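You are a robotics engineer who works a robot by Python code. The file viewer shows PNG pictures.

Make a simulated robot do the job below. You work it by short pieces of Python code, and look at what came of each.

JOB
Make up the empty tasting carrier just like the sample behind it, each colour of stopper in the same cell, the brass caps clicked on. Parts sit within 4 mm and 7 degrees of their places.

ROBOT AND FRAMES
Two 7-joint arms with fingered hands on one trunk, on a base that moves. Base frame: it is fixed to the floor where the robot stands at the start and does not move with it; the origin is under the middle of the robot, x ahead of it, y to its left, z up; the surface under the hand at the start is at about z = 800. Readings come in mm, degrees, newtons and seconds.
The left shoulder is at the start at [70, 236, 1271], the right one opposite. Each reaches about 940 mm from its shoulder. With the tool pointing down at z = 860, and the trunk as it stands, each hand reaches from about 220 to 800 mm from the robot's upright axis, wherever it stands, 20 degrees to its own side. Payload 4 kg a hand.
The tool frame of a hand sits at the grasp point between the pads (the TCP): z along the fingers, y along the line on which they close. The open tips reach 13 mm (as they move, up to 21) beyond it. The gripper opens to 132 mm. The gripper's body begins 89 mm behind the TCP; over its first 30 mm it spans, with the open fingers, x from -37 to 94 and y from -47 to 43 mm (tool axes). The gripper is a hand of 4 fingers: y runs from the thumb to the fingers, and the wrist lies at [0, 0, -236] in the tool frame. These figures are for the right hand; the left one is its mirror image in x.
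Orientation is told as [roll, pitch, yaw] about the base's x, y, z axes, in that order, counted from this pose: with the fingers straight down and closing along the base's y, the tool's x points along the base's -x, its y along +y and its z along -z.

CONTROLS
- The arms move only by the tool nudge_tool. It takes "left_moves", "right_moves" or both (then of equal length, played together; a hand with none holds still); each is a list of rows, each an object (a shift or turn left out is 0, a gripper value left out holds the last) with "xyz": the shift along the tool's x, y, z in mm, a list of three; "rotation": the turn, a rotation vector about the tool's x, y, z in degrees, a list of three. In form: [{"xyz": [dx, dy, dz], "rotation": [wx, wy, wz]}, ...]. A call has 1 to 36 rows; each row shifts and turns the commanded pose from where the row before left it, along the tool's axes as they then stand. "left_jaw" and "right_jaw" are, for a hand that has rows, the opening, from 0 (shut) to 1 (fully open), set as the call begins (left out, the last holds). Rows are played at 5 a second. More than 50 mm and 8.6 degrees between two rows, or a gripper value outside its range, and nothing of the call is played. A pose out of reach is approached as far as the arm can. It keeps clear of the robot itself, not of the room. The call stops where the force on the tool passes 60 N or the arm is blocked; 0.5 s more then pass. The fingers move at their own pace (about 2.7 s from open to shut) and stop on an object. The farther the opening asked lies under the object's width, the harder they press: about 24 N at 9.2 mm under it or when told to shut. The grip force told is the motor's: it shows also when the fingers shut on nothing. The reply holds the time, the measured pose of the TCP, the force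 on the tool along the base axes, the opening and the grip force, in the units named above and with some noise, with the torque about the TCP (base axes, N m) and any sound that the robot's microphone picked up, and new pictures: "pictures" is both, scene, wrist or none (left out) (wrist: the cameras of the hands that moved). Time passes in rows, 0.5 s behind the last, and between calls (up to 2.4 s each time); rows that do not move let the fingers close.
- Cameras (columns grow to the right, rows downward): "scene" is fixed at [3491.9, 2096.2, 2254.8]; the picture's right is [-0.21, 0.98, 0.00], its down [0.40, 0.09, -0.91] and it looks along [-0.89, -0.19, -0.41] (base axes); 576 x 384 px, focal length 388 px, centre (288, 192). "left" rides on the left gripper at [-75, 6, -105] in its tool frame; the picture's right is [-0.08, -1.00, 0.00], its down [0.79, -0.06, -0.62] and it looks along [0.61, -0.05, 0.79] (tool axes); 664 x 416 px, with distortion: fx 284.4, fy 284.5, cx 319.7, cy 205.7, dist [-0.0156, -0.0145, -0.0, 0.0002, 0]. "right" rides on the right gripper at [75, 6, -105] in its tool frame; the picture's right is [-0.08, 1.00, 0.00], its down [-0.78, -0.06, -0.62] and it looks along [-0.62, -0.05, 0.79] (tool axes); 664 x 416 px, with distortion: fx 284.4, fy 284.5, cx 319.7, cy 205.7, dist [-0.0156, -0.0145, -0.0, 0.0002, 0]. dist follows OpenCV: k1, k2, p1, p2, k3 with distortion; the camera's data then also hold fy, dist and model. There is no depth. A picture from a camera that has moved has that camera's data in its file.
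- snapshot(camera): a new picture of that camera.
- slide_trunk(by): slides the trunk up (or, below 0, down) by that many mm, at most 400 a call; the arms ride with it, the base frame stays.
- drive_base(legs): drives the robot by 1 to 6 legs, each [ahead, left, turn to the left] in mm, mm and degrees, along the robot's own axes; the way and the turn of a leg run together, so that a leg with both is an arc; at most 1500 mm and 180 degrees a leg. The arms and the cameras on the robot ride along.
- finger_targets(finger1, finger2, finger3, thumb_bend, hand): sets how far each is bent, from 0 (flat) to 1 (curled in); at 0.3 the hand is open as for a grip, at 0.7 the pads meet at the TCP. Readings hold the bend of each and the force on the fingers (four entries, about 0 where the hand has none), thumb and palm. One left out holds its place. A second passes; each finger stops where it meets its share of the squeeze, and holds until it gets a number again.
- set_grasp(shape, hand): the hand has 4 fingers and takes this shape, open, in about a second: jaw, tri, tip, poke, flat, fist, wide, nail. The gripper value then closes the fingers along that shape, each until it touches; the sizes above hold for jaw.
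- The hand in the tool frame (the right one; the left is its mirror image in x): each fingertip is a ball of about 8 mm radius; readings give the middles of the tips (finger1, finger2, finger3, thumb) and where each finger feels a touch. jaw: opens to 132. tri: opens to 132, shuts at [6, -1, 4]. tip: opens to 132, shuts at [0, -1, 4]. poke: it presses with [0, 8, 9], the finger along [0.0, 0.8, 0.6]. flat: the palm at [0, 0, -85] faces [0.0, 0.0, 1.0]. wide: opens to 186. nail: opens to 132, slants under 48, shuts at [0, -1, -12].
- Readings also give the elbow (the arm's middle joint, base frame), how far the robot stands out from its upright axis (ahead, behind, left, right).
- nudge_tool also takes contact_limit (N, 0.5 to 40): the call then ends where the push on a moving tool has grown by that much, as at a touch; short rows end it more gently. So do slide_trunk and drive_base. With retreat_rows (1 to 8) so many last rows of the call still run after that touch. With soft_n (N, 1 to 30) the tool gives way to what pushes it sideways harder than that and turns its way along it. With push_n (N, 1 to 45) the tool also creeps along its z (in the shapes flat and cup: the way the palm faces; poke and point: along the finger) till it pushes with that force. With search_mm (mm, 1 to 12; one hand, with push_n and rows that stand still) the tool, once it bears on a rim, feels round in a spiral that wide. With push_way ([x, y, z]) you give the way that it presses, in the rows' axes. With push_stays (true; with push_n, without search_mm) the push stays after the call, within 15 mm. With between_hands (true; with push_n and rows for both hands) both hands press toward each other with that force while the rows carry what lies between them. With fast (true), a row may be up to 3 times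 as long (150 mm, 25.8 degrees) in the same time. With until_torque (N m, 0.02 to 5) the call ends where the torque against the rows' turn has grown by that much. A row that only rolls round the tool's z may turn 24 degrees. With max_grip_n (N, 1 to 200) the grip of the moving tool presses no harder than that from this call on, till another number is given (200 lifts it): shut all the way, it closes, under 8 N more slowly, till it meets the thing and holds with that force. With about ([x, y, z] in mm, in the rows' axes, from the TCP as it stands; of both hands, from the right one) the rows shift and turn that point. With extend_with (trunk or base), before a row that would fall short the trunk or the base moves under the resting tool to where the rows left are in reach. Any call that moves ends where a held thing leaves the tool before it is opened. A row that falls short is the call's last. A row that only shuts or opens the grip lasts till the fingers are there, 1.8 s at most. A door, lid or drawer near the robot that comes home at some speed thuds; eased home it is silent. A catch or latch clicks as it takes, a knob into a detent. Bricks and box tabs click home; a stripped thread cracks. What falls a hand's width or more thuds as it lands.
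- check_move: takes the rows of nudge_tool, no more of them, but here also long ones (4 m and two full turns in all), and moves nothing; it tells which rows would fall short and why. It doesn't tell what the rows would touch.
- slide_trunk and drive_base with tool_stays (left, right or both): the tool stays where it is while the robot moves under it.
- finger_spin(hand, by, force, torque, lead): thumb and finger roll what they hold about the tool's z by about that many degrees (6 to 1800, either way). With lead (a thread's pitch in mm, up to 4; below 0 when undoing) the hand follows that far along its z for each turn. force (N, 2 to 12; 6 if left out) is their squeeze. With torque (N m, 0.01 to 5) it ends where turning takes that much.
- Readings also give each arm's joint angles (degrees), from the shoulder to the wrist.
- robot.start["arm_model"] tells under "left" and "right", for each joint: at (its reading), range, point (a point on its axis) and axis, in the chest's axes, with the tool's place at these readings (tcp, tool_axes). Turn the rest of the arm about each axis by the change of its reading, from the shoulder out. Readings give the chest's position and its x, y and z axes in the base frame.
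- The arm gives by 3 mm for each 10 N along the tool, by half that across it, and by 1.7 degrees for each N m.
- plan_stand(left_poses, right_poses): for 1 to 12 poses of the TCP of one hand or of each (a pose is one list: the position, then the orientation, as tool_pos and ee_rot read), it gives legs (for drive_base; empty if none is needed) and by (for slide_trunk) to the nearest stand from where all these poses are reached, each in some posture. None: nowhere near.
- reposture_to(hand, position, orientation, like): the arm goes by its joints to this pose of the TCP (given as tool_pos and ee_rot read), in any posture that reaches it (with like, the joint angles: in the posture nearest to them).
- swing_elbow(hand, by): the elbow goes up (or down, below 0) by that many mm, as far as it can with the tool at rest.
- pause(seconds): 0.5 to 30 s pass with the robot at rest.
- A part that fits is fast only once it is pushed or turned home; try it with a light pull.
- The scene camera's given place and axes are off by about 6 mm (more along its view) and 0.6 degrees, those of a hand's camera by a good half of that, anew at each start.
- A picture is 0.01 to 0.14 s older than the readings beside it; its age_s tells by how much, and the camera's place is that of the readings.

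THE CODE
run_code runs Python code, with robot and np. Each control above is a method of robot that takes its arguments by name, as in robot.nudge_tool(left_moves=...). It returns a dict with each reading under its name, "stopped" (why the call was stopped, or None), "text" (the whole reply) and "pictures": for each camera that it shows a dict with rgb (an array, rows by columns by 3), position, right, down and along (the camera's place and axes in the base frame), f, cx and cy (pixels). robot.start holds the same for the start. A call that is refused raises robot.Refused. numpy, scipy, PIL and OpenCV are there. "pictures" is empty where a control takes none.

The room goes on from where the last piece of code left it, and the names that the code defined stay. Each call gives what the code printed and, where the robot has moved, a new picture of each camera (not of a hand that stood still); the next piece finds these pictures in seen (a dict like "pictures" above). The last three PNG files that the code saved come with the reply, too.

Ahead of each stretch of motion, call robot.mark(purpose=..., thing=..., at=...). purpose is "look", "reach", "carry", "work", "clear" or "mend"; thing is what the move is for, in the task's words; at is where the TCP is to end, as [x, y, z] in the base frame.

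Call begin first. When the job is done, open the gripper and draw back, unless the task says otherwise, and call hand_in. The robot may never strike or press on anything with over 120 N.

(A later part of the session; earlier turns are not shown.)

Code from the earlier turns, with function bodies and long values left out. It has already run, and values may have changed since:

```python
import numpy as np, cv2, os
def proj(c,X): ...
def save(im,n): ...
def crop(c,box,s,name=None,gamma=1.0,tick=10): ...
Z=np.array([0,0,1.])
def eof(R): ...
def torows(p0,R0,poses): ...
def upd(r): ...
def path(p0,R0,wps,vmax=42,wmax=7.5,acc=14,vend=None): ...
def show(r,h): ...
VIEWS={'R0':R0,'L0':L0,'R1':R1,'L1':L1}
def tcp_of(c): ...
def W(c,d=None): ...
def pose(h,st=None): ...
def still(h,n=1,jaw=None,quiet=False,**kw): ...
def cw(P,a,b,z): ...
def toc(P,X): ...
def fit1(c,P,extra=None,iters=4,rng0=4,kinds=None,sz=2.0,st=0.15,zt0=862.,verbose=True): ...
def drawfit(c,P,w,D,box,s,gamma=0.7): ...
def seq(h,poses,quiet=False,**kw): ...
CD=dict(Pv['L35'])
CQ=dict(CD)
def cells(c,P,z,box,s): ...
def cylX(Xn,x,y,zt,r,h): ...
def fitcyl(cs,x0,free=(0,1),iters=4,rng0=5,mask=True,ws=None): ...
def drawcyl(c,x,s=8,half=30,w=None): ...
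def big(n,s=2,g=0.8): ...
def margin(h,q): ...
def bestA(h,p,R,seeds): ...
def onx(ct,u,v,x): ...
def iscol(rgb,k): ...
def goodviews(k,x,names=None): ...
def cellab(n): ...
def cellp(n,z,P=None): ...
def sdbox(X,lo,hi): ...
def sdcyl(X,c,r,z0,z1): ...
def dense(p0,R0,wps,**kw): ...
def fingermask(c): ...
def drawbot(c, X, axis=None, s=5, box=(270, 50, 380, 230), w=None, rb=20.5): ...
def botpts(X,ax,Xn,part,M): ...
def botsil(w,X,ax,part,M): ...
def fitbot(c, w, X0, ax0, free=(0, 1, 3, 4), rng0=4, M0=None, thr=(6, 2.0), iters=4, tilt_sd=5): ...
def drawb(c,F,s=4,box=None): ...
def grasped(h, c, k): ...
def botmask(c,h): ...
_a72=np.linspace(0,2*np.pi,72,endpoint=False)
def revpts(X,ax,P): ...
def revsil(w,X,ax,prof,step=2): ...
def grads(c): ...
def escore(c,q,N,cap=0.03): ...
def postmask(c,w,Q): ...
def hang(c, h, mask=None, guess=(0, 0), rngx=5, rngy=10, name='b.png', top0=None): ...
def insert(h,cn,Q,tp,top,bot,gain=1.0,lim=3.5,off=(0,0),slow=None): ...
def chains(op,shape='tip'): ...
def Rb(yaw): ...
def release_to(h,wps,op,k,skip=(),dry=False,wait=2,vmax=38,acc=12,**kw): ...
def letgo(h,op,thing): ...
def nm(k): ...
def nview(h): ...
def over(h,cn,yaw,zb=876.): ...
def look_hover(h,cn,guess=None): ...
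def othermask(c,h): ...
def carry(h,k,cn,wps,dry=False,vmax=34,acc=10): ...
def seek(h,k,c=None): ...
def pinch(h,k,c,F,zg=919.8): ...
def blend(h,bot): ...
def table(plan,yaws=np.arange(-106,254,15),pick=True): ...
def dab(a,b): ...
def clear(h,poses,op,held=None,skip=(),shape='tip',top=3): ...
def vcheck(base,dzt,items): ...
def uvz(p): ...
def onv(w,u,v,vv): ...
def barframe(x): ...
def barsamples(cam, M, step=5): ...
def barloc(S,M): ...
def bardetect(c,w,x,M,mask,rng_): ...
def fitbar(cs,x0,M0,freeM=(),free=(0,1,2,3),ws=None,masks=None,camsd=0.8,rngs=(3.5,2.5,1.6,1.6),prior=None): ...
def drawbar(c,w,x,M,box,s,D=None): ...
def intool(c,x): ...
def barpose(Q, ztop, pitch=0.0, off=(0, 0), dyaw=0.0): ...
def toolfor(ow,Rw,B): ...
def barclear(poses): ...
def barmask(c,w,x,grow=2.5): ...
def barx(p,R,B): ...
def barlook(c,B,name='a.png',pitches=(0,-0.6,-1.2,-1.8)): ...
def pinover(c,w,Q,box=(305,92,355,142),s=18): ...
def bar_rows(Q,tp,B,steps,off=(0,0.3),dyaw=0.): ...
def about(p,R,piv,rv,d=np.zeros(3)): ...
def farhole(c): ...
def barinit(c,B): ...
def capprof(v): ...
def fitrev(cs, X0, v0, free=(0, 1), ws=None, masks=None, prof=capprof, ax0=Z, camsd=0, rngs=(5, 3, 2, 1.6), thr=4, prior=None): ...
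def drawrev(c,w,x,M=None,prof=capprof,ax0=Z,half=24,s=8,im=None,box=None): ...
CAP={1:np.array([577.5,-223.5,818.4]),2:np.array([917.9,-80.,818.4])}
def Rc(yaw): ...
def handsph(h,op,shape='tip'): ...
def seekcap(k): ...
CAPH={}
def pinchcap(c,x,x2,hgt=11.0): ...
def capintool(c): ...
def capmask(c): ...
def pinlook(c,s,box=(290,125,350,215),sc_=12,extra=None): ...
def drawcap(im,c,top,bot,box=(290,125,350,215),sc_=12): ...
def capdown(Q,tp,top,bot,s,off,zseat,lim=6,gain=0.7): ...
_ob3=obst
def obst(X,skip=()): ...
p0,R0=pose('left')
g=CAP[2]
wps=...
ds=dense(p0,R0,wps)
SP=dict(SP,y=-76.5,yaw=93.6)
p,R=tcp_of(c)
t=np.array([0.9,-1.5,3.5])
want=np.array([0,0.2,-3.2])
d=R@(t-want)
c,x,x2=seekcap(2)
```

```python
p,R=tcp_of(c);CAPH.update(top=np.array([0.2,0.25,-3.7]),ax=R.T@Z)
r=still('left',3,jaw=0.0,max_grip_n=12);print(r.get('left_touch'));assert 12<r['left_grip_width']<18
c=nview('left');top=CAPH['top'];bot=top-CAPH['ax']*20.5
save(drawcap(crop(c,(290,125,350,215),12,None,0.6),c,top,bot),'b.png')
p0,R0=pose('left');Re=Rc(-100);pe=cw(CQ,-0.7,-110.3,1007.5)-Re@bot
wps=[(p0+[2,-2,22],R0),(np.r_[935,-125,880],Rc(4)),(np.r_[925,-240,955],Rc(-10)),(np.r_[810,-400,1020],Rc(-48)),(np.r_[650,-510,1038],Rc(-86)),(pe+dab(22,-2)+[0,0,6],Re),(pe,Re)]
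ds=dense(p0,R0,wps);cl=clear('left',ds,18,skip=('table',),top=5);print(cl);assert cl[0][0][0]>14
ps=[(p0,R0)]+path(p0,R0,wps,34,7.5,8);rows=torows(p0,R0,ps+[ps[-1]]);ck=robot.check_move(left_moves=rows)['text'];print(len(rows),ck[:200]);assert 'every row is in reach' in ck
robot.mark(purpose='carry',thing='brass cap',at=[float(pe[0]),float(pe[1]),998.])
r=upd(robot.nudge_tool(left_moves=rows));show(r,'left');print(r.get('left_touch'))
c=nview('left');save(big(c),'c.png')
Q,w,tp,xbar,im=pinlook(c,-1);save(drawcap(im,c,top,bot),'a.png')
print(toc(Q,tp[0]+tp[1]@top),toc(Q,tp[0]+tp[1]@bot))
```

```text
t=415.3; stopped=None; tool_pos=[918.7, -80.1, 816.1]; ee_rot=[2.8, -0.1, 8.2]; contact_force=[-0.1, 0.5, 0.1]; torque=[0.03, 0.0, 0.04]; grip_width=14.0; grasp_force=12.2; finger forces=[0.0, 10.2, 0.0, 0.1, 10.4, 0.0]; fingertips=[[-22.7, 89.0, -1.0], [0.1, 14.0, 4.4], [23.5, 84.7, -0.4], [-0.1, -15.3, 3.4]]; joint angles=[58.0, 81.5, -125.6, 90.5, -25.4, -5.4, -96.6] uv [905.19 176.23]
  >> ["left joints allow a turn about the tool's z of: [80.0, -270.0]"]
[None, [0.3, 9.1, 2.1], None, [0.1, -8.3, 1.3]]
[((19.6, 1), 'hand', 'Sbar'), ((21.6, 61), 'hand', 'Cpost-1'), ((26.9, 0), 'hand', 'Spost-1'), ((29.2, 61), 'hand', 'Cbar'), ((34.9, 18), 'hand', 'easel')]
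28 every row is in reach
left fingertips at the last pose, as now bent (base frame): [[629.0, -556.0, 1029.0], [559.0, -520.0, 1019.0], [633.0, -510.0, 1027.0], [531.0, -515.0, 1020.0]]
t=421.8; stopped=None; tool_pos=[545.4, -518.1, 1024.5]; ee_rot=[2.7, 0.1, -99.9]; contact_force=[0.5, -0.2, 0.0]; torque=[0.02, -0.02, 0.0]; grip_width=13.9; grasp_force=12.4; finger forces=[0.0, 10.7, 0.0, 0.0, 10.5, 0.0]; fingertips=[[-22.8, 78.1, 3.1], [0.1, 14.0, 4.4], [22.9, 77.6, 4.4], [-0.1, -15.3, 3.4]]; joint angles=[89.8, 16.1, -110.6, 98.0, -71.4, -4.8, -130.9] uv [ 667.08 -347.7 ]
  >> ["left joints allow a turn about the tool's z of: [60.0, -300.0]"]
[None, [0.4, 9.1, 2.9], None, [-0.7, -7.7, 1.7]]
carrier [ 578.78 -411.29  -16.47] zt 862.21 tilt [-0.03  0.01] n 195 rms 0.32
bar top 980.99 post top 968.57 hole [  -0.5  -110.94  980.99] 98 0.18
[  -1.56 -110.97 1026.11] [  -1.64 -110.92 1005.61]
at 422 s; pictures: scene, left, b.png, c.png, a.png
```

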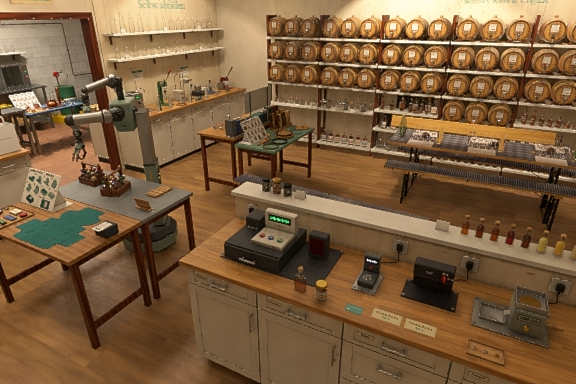

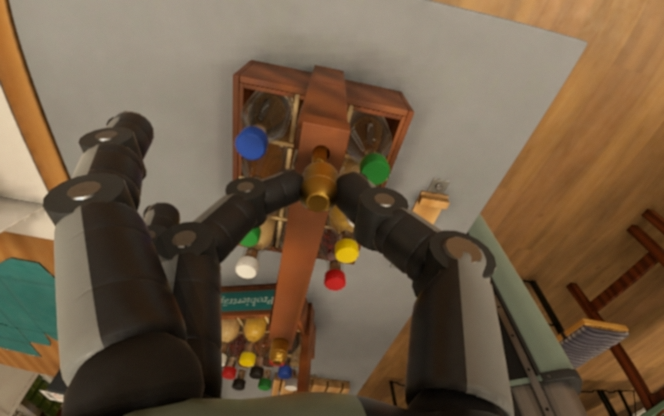

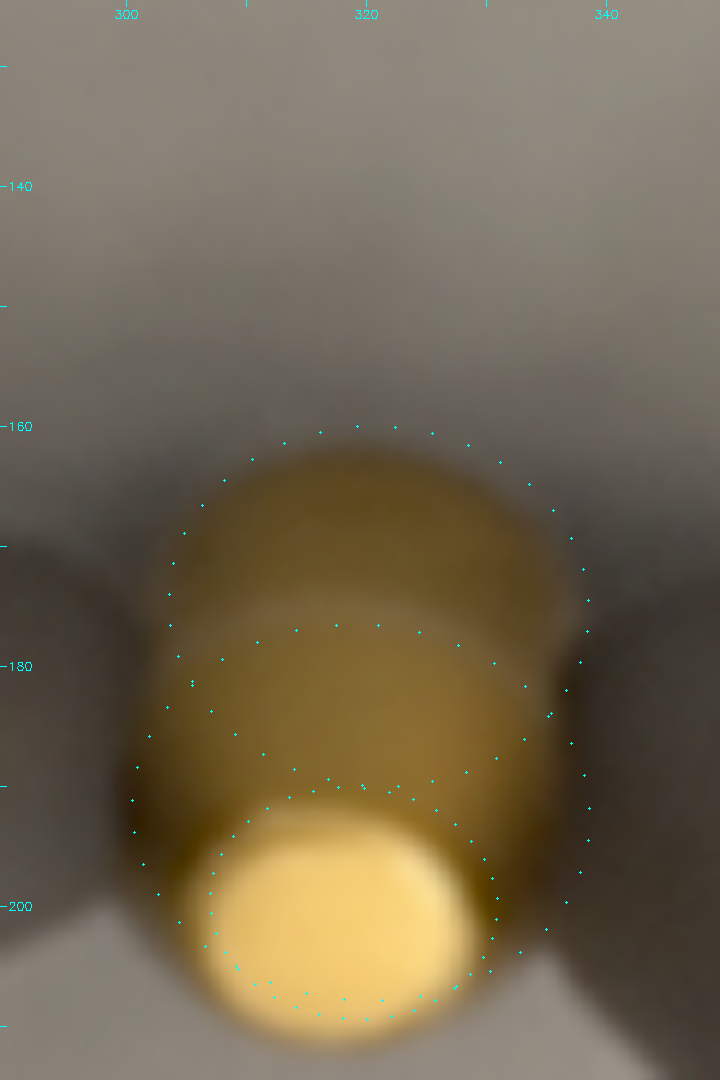

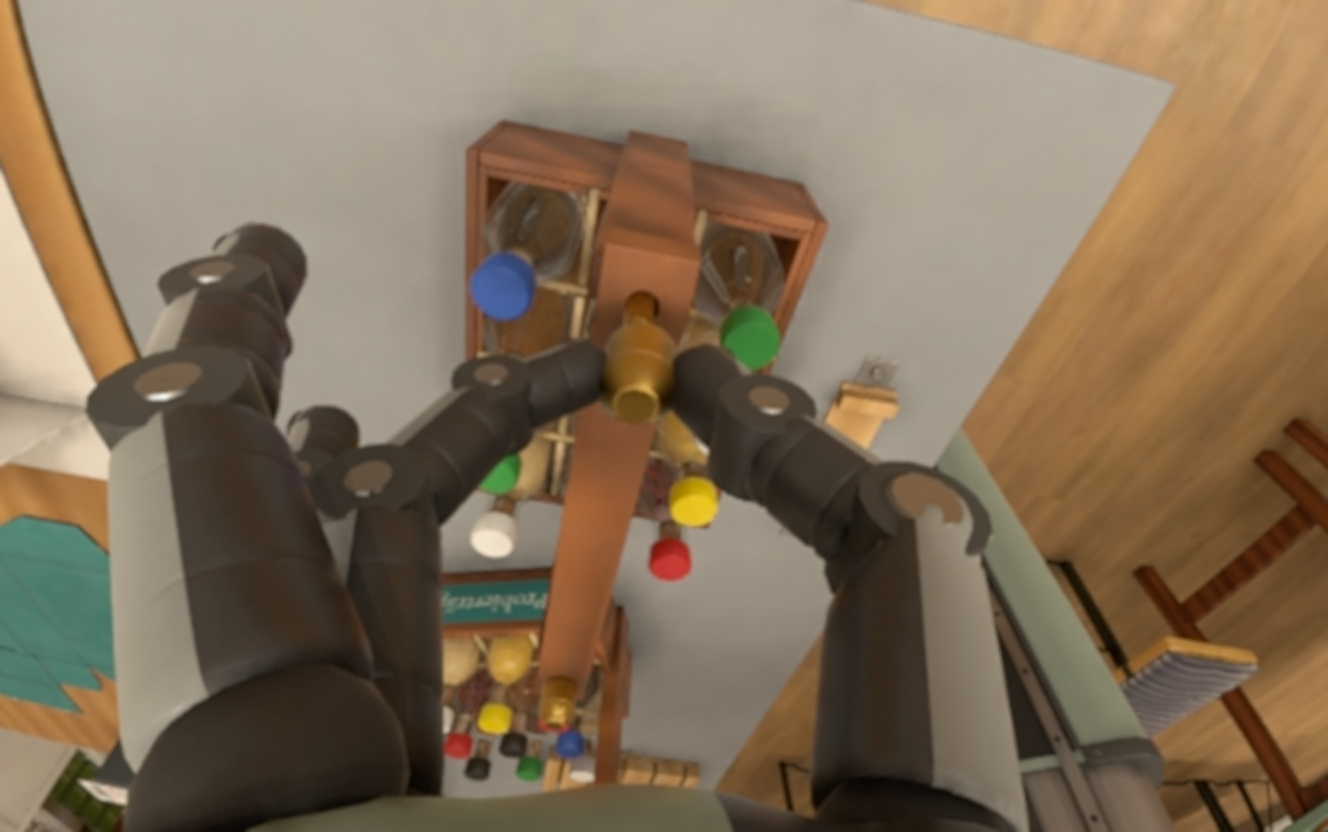

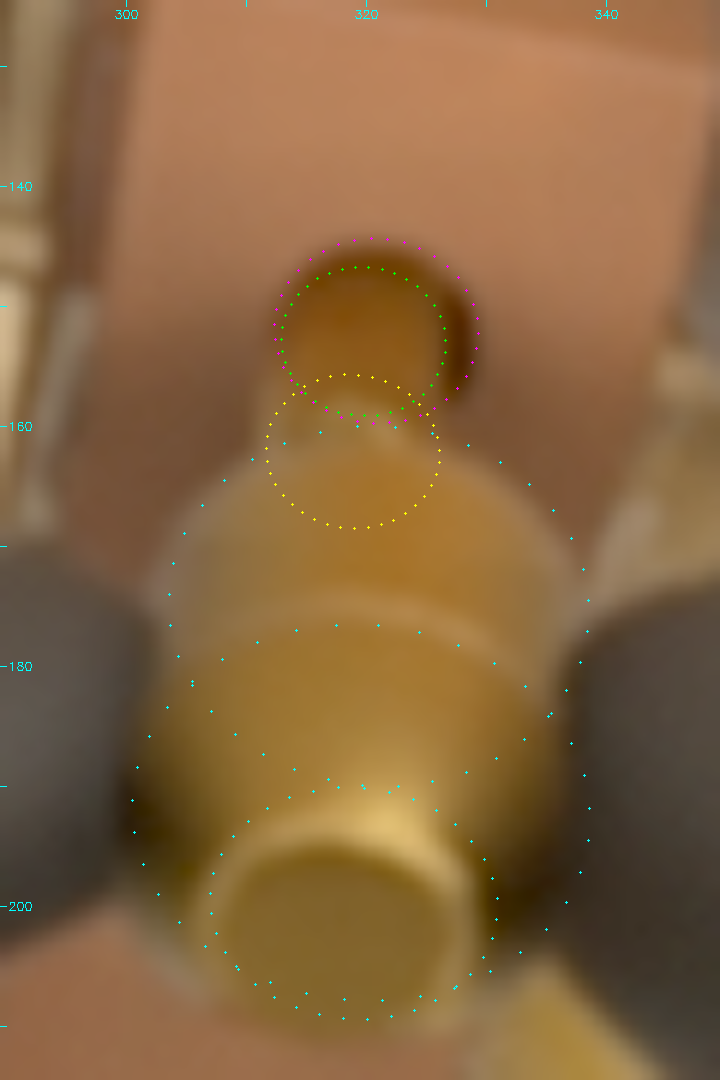

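```python
import inspect
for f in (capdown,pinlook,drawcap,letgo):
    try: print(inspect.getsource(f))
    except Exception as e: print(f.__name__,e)
print(pose('left'))
c=nview('left')
Q,w,tp,xb,im=pinlook(c,-1)
top=np.array([1.2,1.0,-3.7]);bot=np.array([0.8,-0.1,16.8])
print(Q,w,tp,xb)
r_=drawcap(im,c,top,bot)
print(type(r_), type(im))
```

```text
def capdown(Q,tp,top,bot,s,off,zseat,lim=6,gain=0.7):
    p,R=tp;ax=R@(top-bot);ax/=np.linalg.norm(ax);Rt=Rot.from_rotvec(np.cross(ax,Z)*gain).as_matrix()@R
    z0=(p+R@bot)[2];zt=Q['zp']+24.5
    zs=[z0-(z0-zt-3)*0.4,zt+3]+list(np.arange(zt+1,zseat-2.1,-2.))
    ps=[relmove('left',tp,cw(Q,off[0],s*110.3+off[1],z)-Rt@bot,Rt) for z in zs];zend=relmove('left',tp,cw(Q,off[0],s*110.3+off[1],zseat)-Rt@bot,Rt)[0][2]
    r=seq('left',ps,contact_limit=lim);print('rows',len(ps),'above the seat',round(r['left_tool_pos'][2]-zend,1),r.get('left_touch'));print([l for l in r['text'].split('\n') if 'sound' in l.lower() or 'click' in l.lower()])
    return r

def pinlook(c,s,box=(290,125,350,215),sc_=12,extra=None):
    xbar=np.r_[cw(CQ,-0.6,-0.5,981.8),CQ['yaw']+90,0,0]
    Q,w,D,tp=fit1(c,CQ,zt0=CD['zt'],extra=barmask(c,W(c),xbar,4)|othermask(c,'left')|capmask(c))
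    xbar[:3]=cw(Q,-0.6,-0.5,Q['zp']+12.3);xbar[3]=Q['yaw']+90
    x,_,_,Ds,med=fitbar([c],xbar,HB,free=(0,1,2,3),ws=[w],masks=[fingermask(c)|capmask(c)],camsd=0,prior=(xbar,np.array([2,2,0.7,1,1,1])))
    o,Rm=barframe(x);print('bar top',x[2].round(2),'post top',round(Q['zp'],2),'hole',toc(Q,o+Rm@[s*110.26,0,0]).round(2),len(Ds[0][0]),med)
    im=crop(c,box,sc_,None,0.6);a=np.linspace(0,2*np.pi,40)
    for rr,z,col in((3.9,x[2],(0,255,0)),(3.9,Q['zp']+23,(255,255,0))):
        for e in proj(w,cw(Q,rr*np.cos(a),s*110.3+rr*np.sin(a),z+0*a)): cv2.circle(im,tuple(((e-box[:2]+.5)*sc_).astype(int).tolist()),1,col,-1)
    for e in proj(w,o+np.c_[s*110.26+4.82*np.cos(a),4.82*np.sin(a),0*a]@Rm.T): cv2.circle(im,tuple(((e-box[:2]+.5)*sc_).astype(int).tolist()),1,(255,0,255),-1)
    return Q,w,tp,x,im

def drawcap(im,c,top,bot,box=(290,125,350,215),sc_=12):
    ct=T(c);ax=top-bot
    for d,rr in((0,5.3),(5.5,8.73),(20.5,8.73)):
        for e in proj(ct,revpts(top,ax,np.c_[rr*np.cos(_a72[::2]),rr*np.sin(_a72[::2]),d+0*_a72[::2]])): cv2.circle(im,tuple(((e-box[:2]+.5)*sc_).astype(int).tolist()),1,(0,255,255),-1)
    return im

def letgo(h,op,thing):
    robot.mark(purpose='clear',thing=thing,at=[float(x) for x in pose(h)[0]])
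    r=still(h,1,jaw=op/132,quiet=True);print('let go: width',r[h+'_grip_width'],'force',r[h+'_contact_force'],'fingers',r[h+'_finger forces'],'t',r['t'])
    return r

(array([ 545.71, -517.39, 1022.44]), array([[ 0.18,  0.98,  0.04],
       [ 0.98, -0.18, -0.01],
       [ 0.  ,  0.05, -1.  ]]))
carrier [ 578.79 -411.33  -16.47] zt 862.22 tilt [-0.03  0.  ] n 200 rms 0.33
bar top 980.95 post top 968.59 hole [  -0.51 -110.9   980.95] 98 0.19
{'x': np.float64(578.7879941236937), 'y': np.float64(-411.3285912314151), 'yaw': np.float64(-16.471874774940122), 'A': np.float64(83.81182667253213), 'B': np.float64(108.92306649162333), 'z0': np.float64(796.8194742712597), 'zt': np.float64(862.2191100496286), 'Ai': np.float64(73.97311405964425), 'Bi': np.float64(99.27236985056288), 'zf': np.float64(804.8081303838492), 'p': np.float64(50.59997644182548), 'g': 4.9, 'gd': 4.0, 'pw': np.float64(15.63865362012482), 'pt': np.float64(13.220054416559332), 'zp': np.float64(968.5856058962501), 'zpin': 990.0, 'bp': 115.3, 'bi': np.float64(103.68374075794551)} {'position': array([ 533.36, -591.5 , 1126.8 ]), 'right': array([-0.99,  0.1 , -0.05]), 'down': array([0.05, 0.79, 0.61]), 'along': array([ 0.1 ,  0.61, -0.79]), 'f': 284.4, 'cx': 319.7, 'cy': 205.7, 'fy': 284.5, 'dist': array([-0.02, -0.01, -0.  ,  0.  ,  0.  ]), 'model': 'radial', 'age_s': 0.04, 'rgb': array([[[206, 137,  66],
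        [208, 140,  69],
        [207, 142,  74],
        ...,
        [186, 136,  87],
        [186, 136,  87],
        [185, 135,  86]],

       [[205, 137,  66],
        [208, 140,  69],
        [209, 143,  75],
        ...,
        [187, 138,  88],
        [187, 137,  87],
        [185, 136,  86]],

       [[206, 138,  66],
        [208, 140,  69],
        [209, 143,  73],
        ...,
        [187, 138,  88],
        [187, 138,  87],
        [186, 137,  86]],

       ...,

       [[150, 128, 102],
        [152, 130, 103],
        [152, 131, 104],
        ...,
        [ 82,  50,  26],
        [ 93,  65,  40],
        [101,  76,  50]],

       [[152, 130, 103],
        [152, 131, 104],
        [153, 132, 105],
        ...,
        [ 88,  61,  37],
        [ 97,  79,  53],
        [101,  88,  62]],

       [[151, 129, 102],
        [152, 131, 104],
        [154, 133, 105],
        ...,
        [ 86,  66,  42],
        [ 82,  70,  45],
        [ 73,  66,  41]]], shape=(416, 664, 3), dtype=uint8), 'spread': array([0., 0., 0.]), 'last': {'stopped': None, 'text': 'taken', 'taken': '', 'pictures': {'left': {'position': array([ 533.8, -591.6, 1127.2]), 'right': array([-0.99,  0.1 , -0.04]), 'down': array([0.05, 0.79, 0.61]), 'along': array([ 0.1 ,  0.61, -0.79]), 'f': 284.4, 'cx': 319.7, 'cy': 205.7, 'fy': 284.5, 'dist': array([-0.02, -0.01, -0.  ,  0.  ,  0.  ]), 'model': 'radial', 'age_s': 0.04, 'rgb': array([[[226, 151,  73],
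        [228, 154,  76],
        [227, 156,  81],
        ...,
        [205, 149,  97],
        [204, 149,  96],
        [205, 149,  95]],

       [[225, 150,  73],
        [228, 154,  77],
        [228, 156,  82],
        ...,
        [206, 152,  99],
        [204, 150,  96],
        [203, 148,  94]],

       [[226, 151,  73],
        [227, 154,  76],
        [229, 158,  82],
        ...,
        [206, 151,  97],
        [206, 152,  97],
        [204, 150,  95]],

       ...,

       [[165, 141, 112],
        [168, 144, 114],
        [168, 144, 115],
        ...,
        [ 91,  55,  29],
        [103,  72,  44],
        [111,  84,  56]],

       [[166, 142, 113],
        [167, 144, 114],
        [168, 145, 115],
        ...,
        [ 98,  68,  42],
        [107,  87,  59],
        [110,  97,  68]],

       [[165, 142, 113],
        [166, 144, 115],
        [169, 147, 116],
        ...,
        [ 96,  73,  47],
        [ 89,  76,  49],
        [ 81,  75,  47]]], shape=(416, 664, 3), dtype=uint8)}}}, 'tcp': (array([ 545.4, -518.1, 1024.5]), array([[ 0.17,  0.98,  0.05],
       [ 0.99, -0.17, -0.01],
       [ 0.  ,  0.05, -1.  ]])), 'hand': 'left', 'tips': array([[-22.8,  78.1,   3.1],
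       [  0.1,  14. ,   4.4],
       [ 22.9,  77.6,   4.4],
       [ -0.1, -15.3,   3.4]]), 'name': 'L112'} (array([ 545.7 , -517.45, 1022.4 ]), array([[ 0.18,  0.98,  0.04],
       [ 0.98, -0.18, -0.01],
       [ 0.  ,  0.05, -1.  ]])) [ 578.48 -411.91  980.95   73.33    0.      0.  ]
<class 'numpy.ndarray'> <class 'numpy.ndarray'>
at 422 s; pictures: none, as the robot has not moved
```

```python
save(r_,'ov.png')
save(crop(c,(240,90,420,260),5,None,0.6),'raw.png')
p,R=tp
print(toc(Q,p+R@top),toc(Q,p+R@bot))
print(CAPH)
```

```text
[  -0.95 -109.87 1026.14] [  -1.08 -110.27 1005.61]
{'top': array([ 0.2 ,  0.25, -3.7 ]), 'ax': array([-0.  ,  0.05, -1.  ])}
at 422 s; pictures: ov.png, raw.png
```

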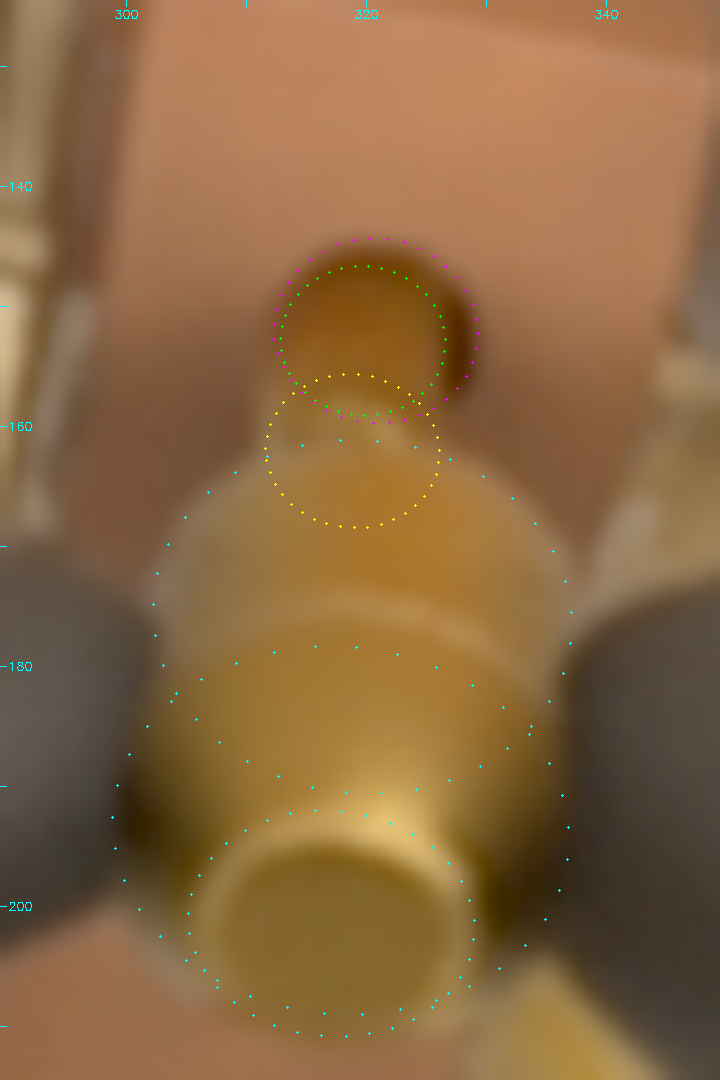

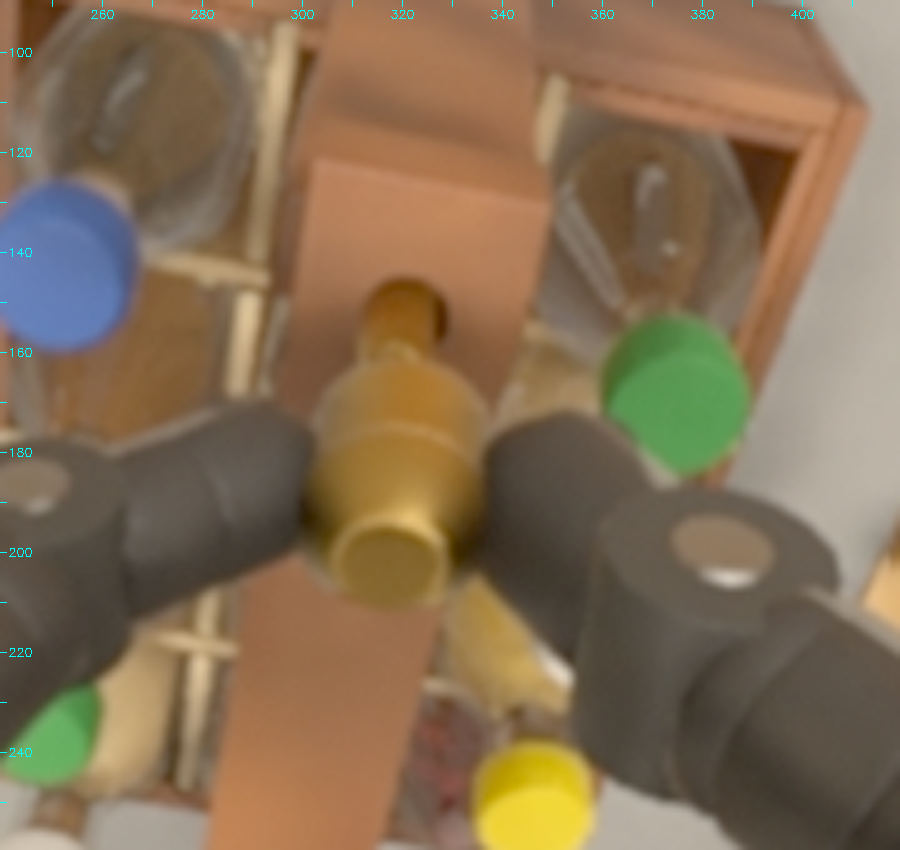

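```python
robot.mark(purpose='carry',thing='brass cap',at=[546.5,-518.,998.])
r=capdown(Q,tp,top,bot,-1,(0.15,0),980.95)
print(r['text'])
```

```text
t=424.2; stopped=None; tool_pos=[548.4, -517.9, 997.8]; ee_rot=[2.9, 0.8, -100.1]; contact_force=[-1.0, 1.0, 2.2]; torque=[0.0, 0.03, 0.0]; grip_width=13.7; grasp_force=12.0; finger forces=[0.0, 10.5, 0.0, 0.0, 10.6, 0.0]; fingertips=[[-22.8, 78.1, 3.1], [0.1, 14.0, 4.4], [22.9, 77.6, 4.4], [-0.1, -15.3, 3.4]]; joint angles=[87.4, 14.7, -112.2, 94.5, -69.9, -5.8, -132.7] uv [ 669.91 -346.68]
  >> ["left joints allow a turn about the tool's z of: [50.0, -310.0]"]
rows 10 above the seat 0.0 [None, [0.1, 9.3, 3.2], None, [-0.3, -8.2, 1.7]]
[]
t: 424.2
left_tool_pos: [548.4, -517.9, 997.8]
left_ee_rot: [2.9, 0.8, -100.1]
left_contact_force: [-1.0, 1.0, 2.2]
left_torque: [0.0, 0.03, 0.0]
left_grip_width: 13.7
left_grasp_force: 12.0
left_shape: tip
left_bend: [0.26, 0.67, 0.27, 0.66]
left_finger forces: [0.0, 10.5, 0.0, 0.0, 10.6, 0.0]
left_fingertips: [[-22.8, 78.1, 3.1], [0.1, 14.0, 4.4], [22.9, 77.6, 4.4], [-0.1, -15.3, 3.4]]
left_touch: [-, [0.1, 9.3, 3.2], -, [-0.3, -8.2, 1.7]]
left_joint angles: [87.4, 14.7, -112.2, 94.5, -69.9, -5.8, -132.7]
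left_elbow: [738.0, -362.5, 1427.5]
right_tool_pos: [113.3, -701.9, 1266.3]
right_ee_rot: [0.2, 0.2, -67.6]
right_contact_force: [0.1, 0.3, -0.3]
right_torque: [0.01, 0.0, 0.02]
right_grip_width: 131.7
right_grasp_force: 0.0
right_shape: jaw
right_bend: [0.3, 0.3, 0.3, 0.3]
right_finger forces: [0.0, 0.1, 0.1, 0.0, 0.0, 0.0]
right_fingertips: [[22.9, 74.5, 5.0], [-0.1, 74.7, 4.9], [-22.7, 74.5, 4.5], [-0.1, -74.8, 3.7]]
right_joint angles: [-27.3, 132.8, 21.0, 106.3, -65.1, 31.6, 41.8]
right_elbow: [-56.6, -465.8, 1656.8]
left joints allow a turn about the tool's z of: [50.0, -310.0]
trunk travel left (down, up): [-930.0, 10.0]
robot x, y, heading: [305.3, -94.1, -67.7]
stands out: [576.0, 288.0, 366.0, 569.0]
chest position: [309.7, -99.1, 1452.0]
chest axes: [[0.3804, -0.9248, -0.0033], [0.9248, 0.3804, 0.0012], [0.0001, -0.0035, 1.0]]
at 424 s; pictures: scene, left
```

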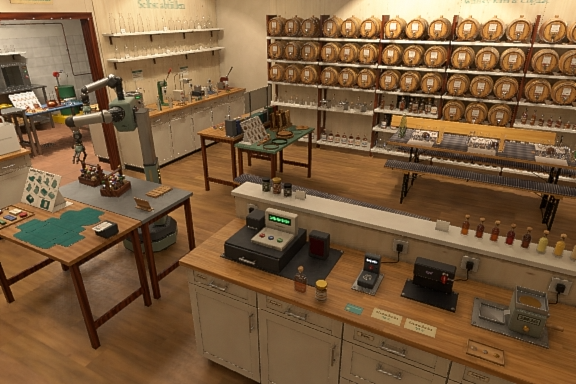

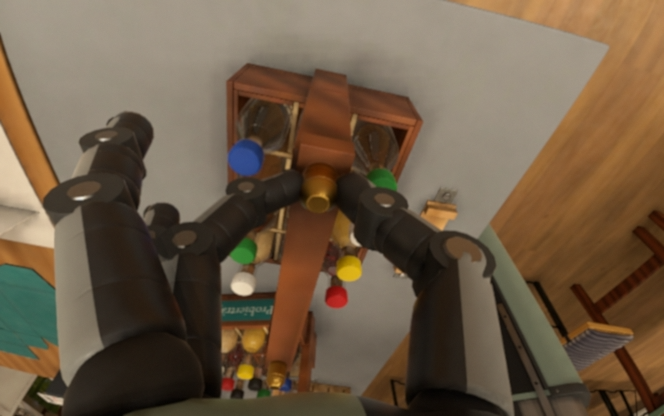

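```python
c2=nview('left')
Q2,w2,tp2,xb2,im=pinlook(c2,-1,box=(285,140,355,225))
im=drawcap(im,c2,top,bot,box=(285,140,355,225))
save(im,'ov.png')
p,R=tp2
print(toc(Q2,p+R@top),toc(Q2,p+R@bot),Q2['zp'])
```

```text
carrier [ 578.01 -411.46  -16.39] zt 862.62 tilt [-0.   -0.01] n 196 rms 0.33
bar top 981.62 post top 968.98 hole [  -0.31 -110.98  981.62] 95 0.16
[   0.42 -110.39 1001.67] [   0.36 -110.54  981.13] 968.982620952361
at 424 s; pictures: ov.png
```

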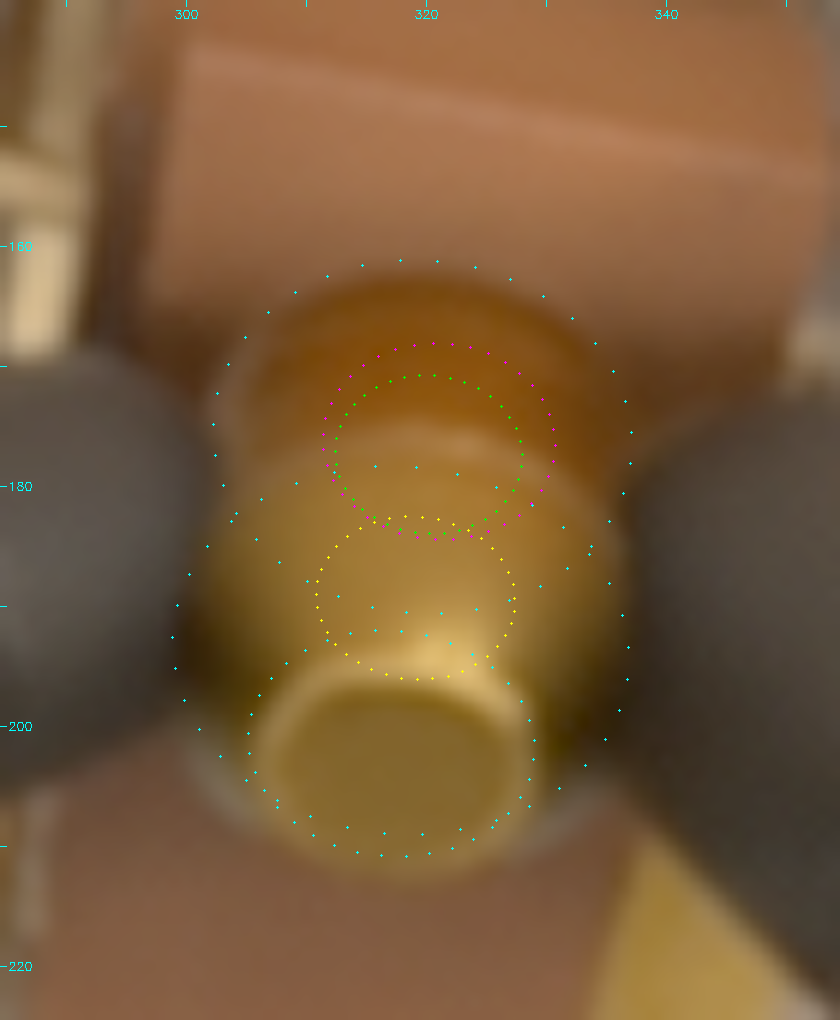

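```python
p,R=pose('left')
bd=cw(CQ,0,1,0)-cw(CQ,0,0,0)
robot.mark(purpose='work',thing='brass cap',at=[float(p[0]),float(p[1]),float(p[2]-2)])
ps=[(p,R)]+[(p+k*(-Z*1.0+bd*0.3),R) for k in range(1,10)]
ps+= [ps[-1]]*2
r=seq('left',ps,contact_limit=22,max_grip_n=25)
print(r.get('heard'),r['left_touch'])
```

```text
t=426.7; stopped=None; tool_pos=[546.0, -518.1, 997.4]; ee_rot=[3.0, 0.5, -99.9]; contact_force=[1.2, -2.3, 17.6]; torque=[-0.07, -0.02, -0.01]; grip_width=13.3; grasp_force=23.9; finger forces=[0.0, 30.5, 0.1, 0.0, 27.1, 0.0]; fingertips=[[-22.8, 78.1, 3.1], [-0.1, 13.4, 4.5], [22.9, 77.6, 4.4], [0.1, -14.4, 2.9]]; joint angles=[87.2, 14.9, -112.4, 94.7, -69.5, -6.4, -132.7] uv [ 667.66 -347.53]
  >> ["left joints allow a turn about the tool's z of: [50.0, -310.0]", 'heard: snap']
snap [None, [0.6, 8.9, 5.7], None, [0.3, -9.8, 3.5]]
at 427 s; pictures: scene
```

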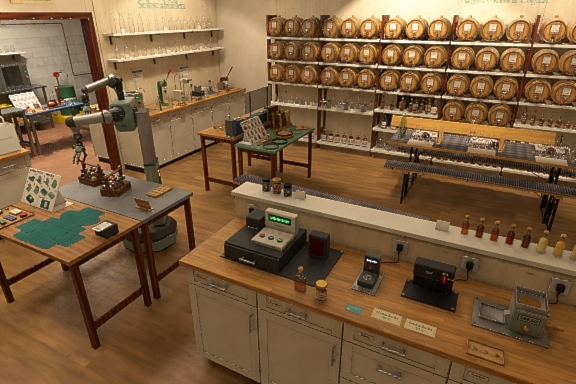

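```python
print(pose('left'))
print(CQ['x'],CQ['y'],CQ['yaw'],SP['x'],SP['y'],SP['yaw'])
```

```text
(array([ 546. , -518.1,  997.4]), array([[ 0.17,  0.98,  0.05],
       [ 0.99, -0.17, -0.  ],
       [ 0.01,  0.05, -1.  ]]))
578.2 -412.6 -16.42 728.6453734087877 -76.5 93.6
at 427 s; pictures: none, as the robot has not moved
```

```python
p,R=pose('left')
tgt=np.array([490.,-535,1135])
wps=[(p+[0,0,55],R),(tgt,R)]
cl=clear('left',dense(p,R,wps),132,skip=('table',),top=5);print(cl)
release_to('left',wps,132,None,skip=('table',),dry=True,wait=3)
```

```text
[((55.9, 0), 'hand', 'Cbar'), ((59.1, 0), 'hand', 'rest'), ((59.5, 0), 'hand', 'Cpost-1'), ((72.7, 0), 'hand', 'b1'), ((73.8, 0), 'hand', 'g2')]
[((55.9, 0), 'hand', 'Cbar'), ((59.1, 0), 'hand', 'rest'), ((59.5, 0), 'hand', 'Cpost-1'), ((72.7, 0), 'hand', 'b1')]
rows 10
at 427 s; pictures: scene
```

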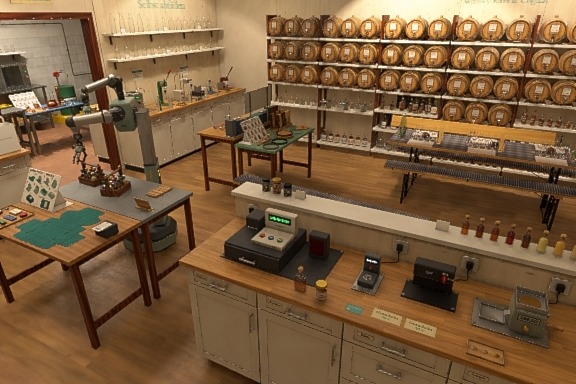

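```python
robot.mark(purpose='clear',thing='brass cap',at=[float(x) for x in tgt])
r=release_to('left',wps,132,None,skip=('table',),wait=3)
print(r.get('heard'))
cF=nview('left')
save(big(cF),'final.png')
```

```text
[((55.9, 0), 'hand', 'Cbar'), ((59.1, 0), 'hand', 'rest'), ((59.5, 0), 'hand', 'Cpost-1'), ((72.7, 0), 'hand', 'b1')]
t=432.4; stopped=None; tool_pos=[490.9, -531.9, 1127.1]; ee_rot=[2.9, 1.0, -100.0]; contact_force=[0.8, 0.3, 0.2]; torque=[0.03, -0.01, 0.0]; grip_width=132.0; grasp_force=0.0; finger forces=[0.1, 0.1, 0.0, 0.0, 0.0, 0.0]; fingertips=[[-22.5, 101.5, -11.5], [-0.1, 73.2, 4.7], [23.1, 102.1, -12.4], [0.3, -74.7, 4.1]]; joint angles=[105.6, 7.3, -111.1, 99.7, -71.6, 11.3, -121.2] uv [ 618.49 -375.98]
  >> ["left joints allow a turn about the tool's z of: [70.0, -290.0]"]
  rows 10 err [ 0.9  3.1 -7.9]
None
at 432 s; pictures: scene, left, final.png
```

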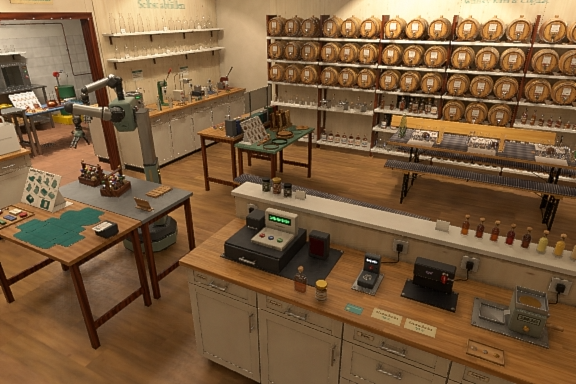

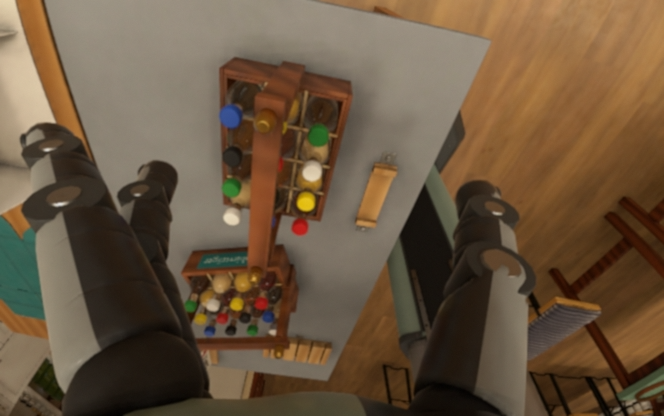

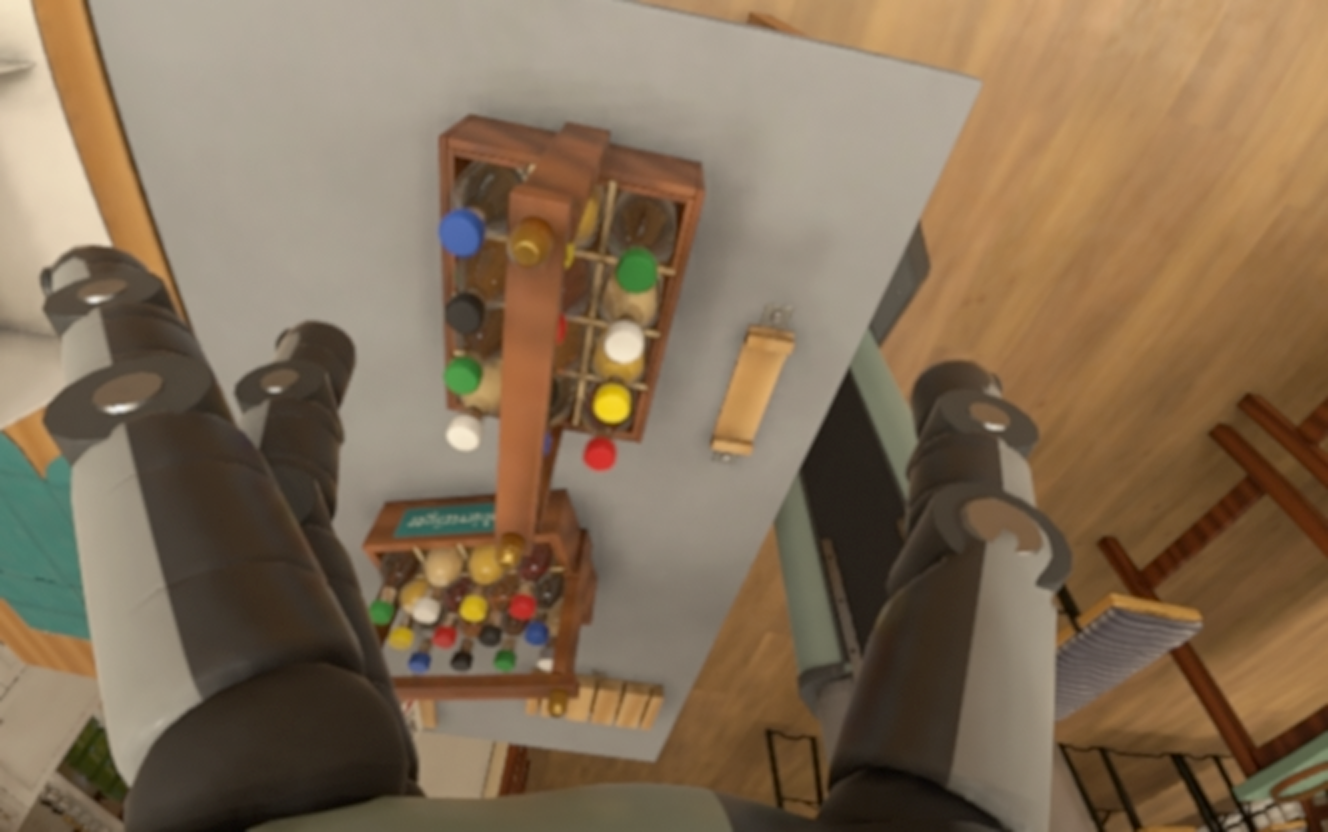

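```python
c=cF
xbar=np.r_[cw(CQ,-0.6,-0.5,981.8),CQ['yaw']+90,0,0]
Qf,wf,D,tpf=fit1(c,CQ,zt0=CD['zt'],extra=barmask(c,W(c),xbar,4)|othermask(c,'left'))
ims=[]
for s in(-1,1):
    tp_=cw(Qf,0,s*110.3,Qf['zp']+33);bt_=cw(Qf,0,s*110.3,Qf['zp']+12.5)
    u=proj(wf,np.array([(tp_+bt_)/2]))[0]
    box=(int(u[0])-22,int(u[1])-22,int(u[0])+22,int(u[1])+22);sc_=14
    im=crop(c,box,sc_,None,0.6)
    for d,rr in((0,5.3),(5.5,8.73),(20.5,8.73)):
        for e in proj(wf,revpts(tp_,tp_-bt_,np.c_[rr*np.cos(_a72[::2]),rr*np.sin(_a72[::2]),d+0*_a72[::2]])): cv2.circle(im,tuple(((e-box[:2]+.5)*sc_).astype(int).tolist()),1,(0,255,255),-1)
    ims.append(im)
save(np.hstack(ims),'caps.png')
save(np.ascontiguousarray(crop(c,(170,40,410,370),4,None,0.7)[::-1,::-1]),'both.png')
cr=nview('right');save(big(cr),'right.png')
```

```text
carrier [ 577.74 -410.83  -16.46] zt 860.67 tilt [0.07 0.02] n 331 rms 0.34
at 432 s; pictures: caps.png, both.png, right.png
```

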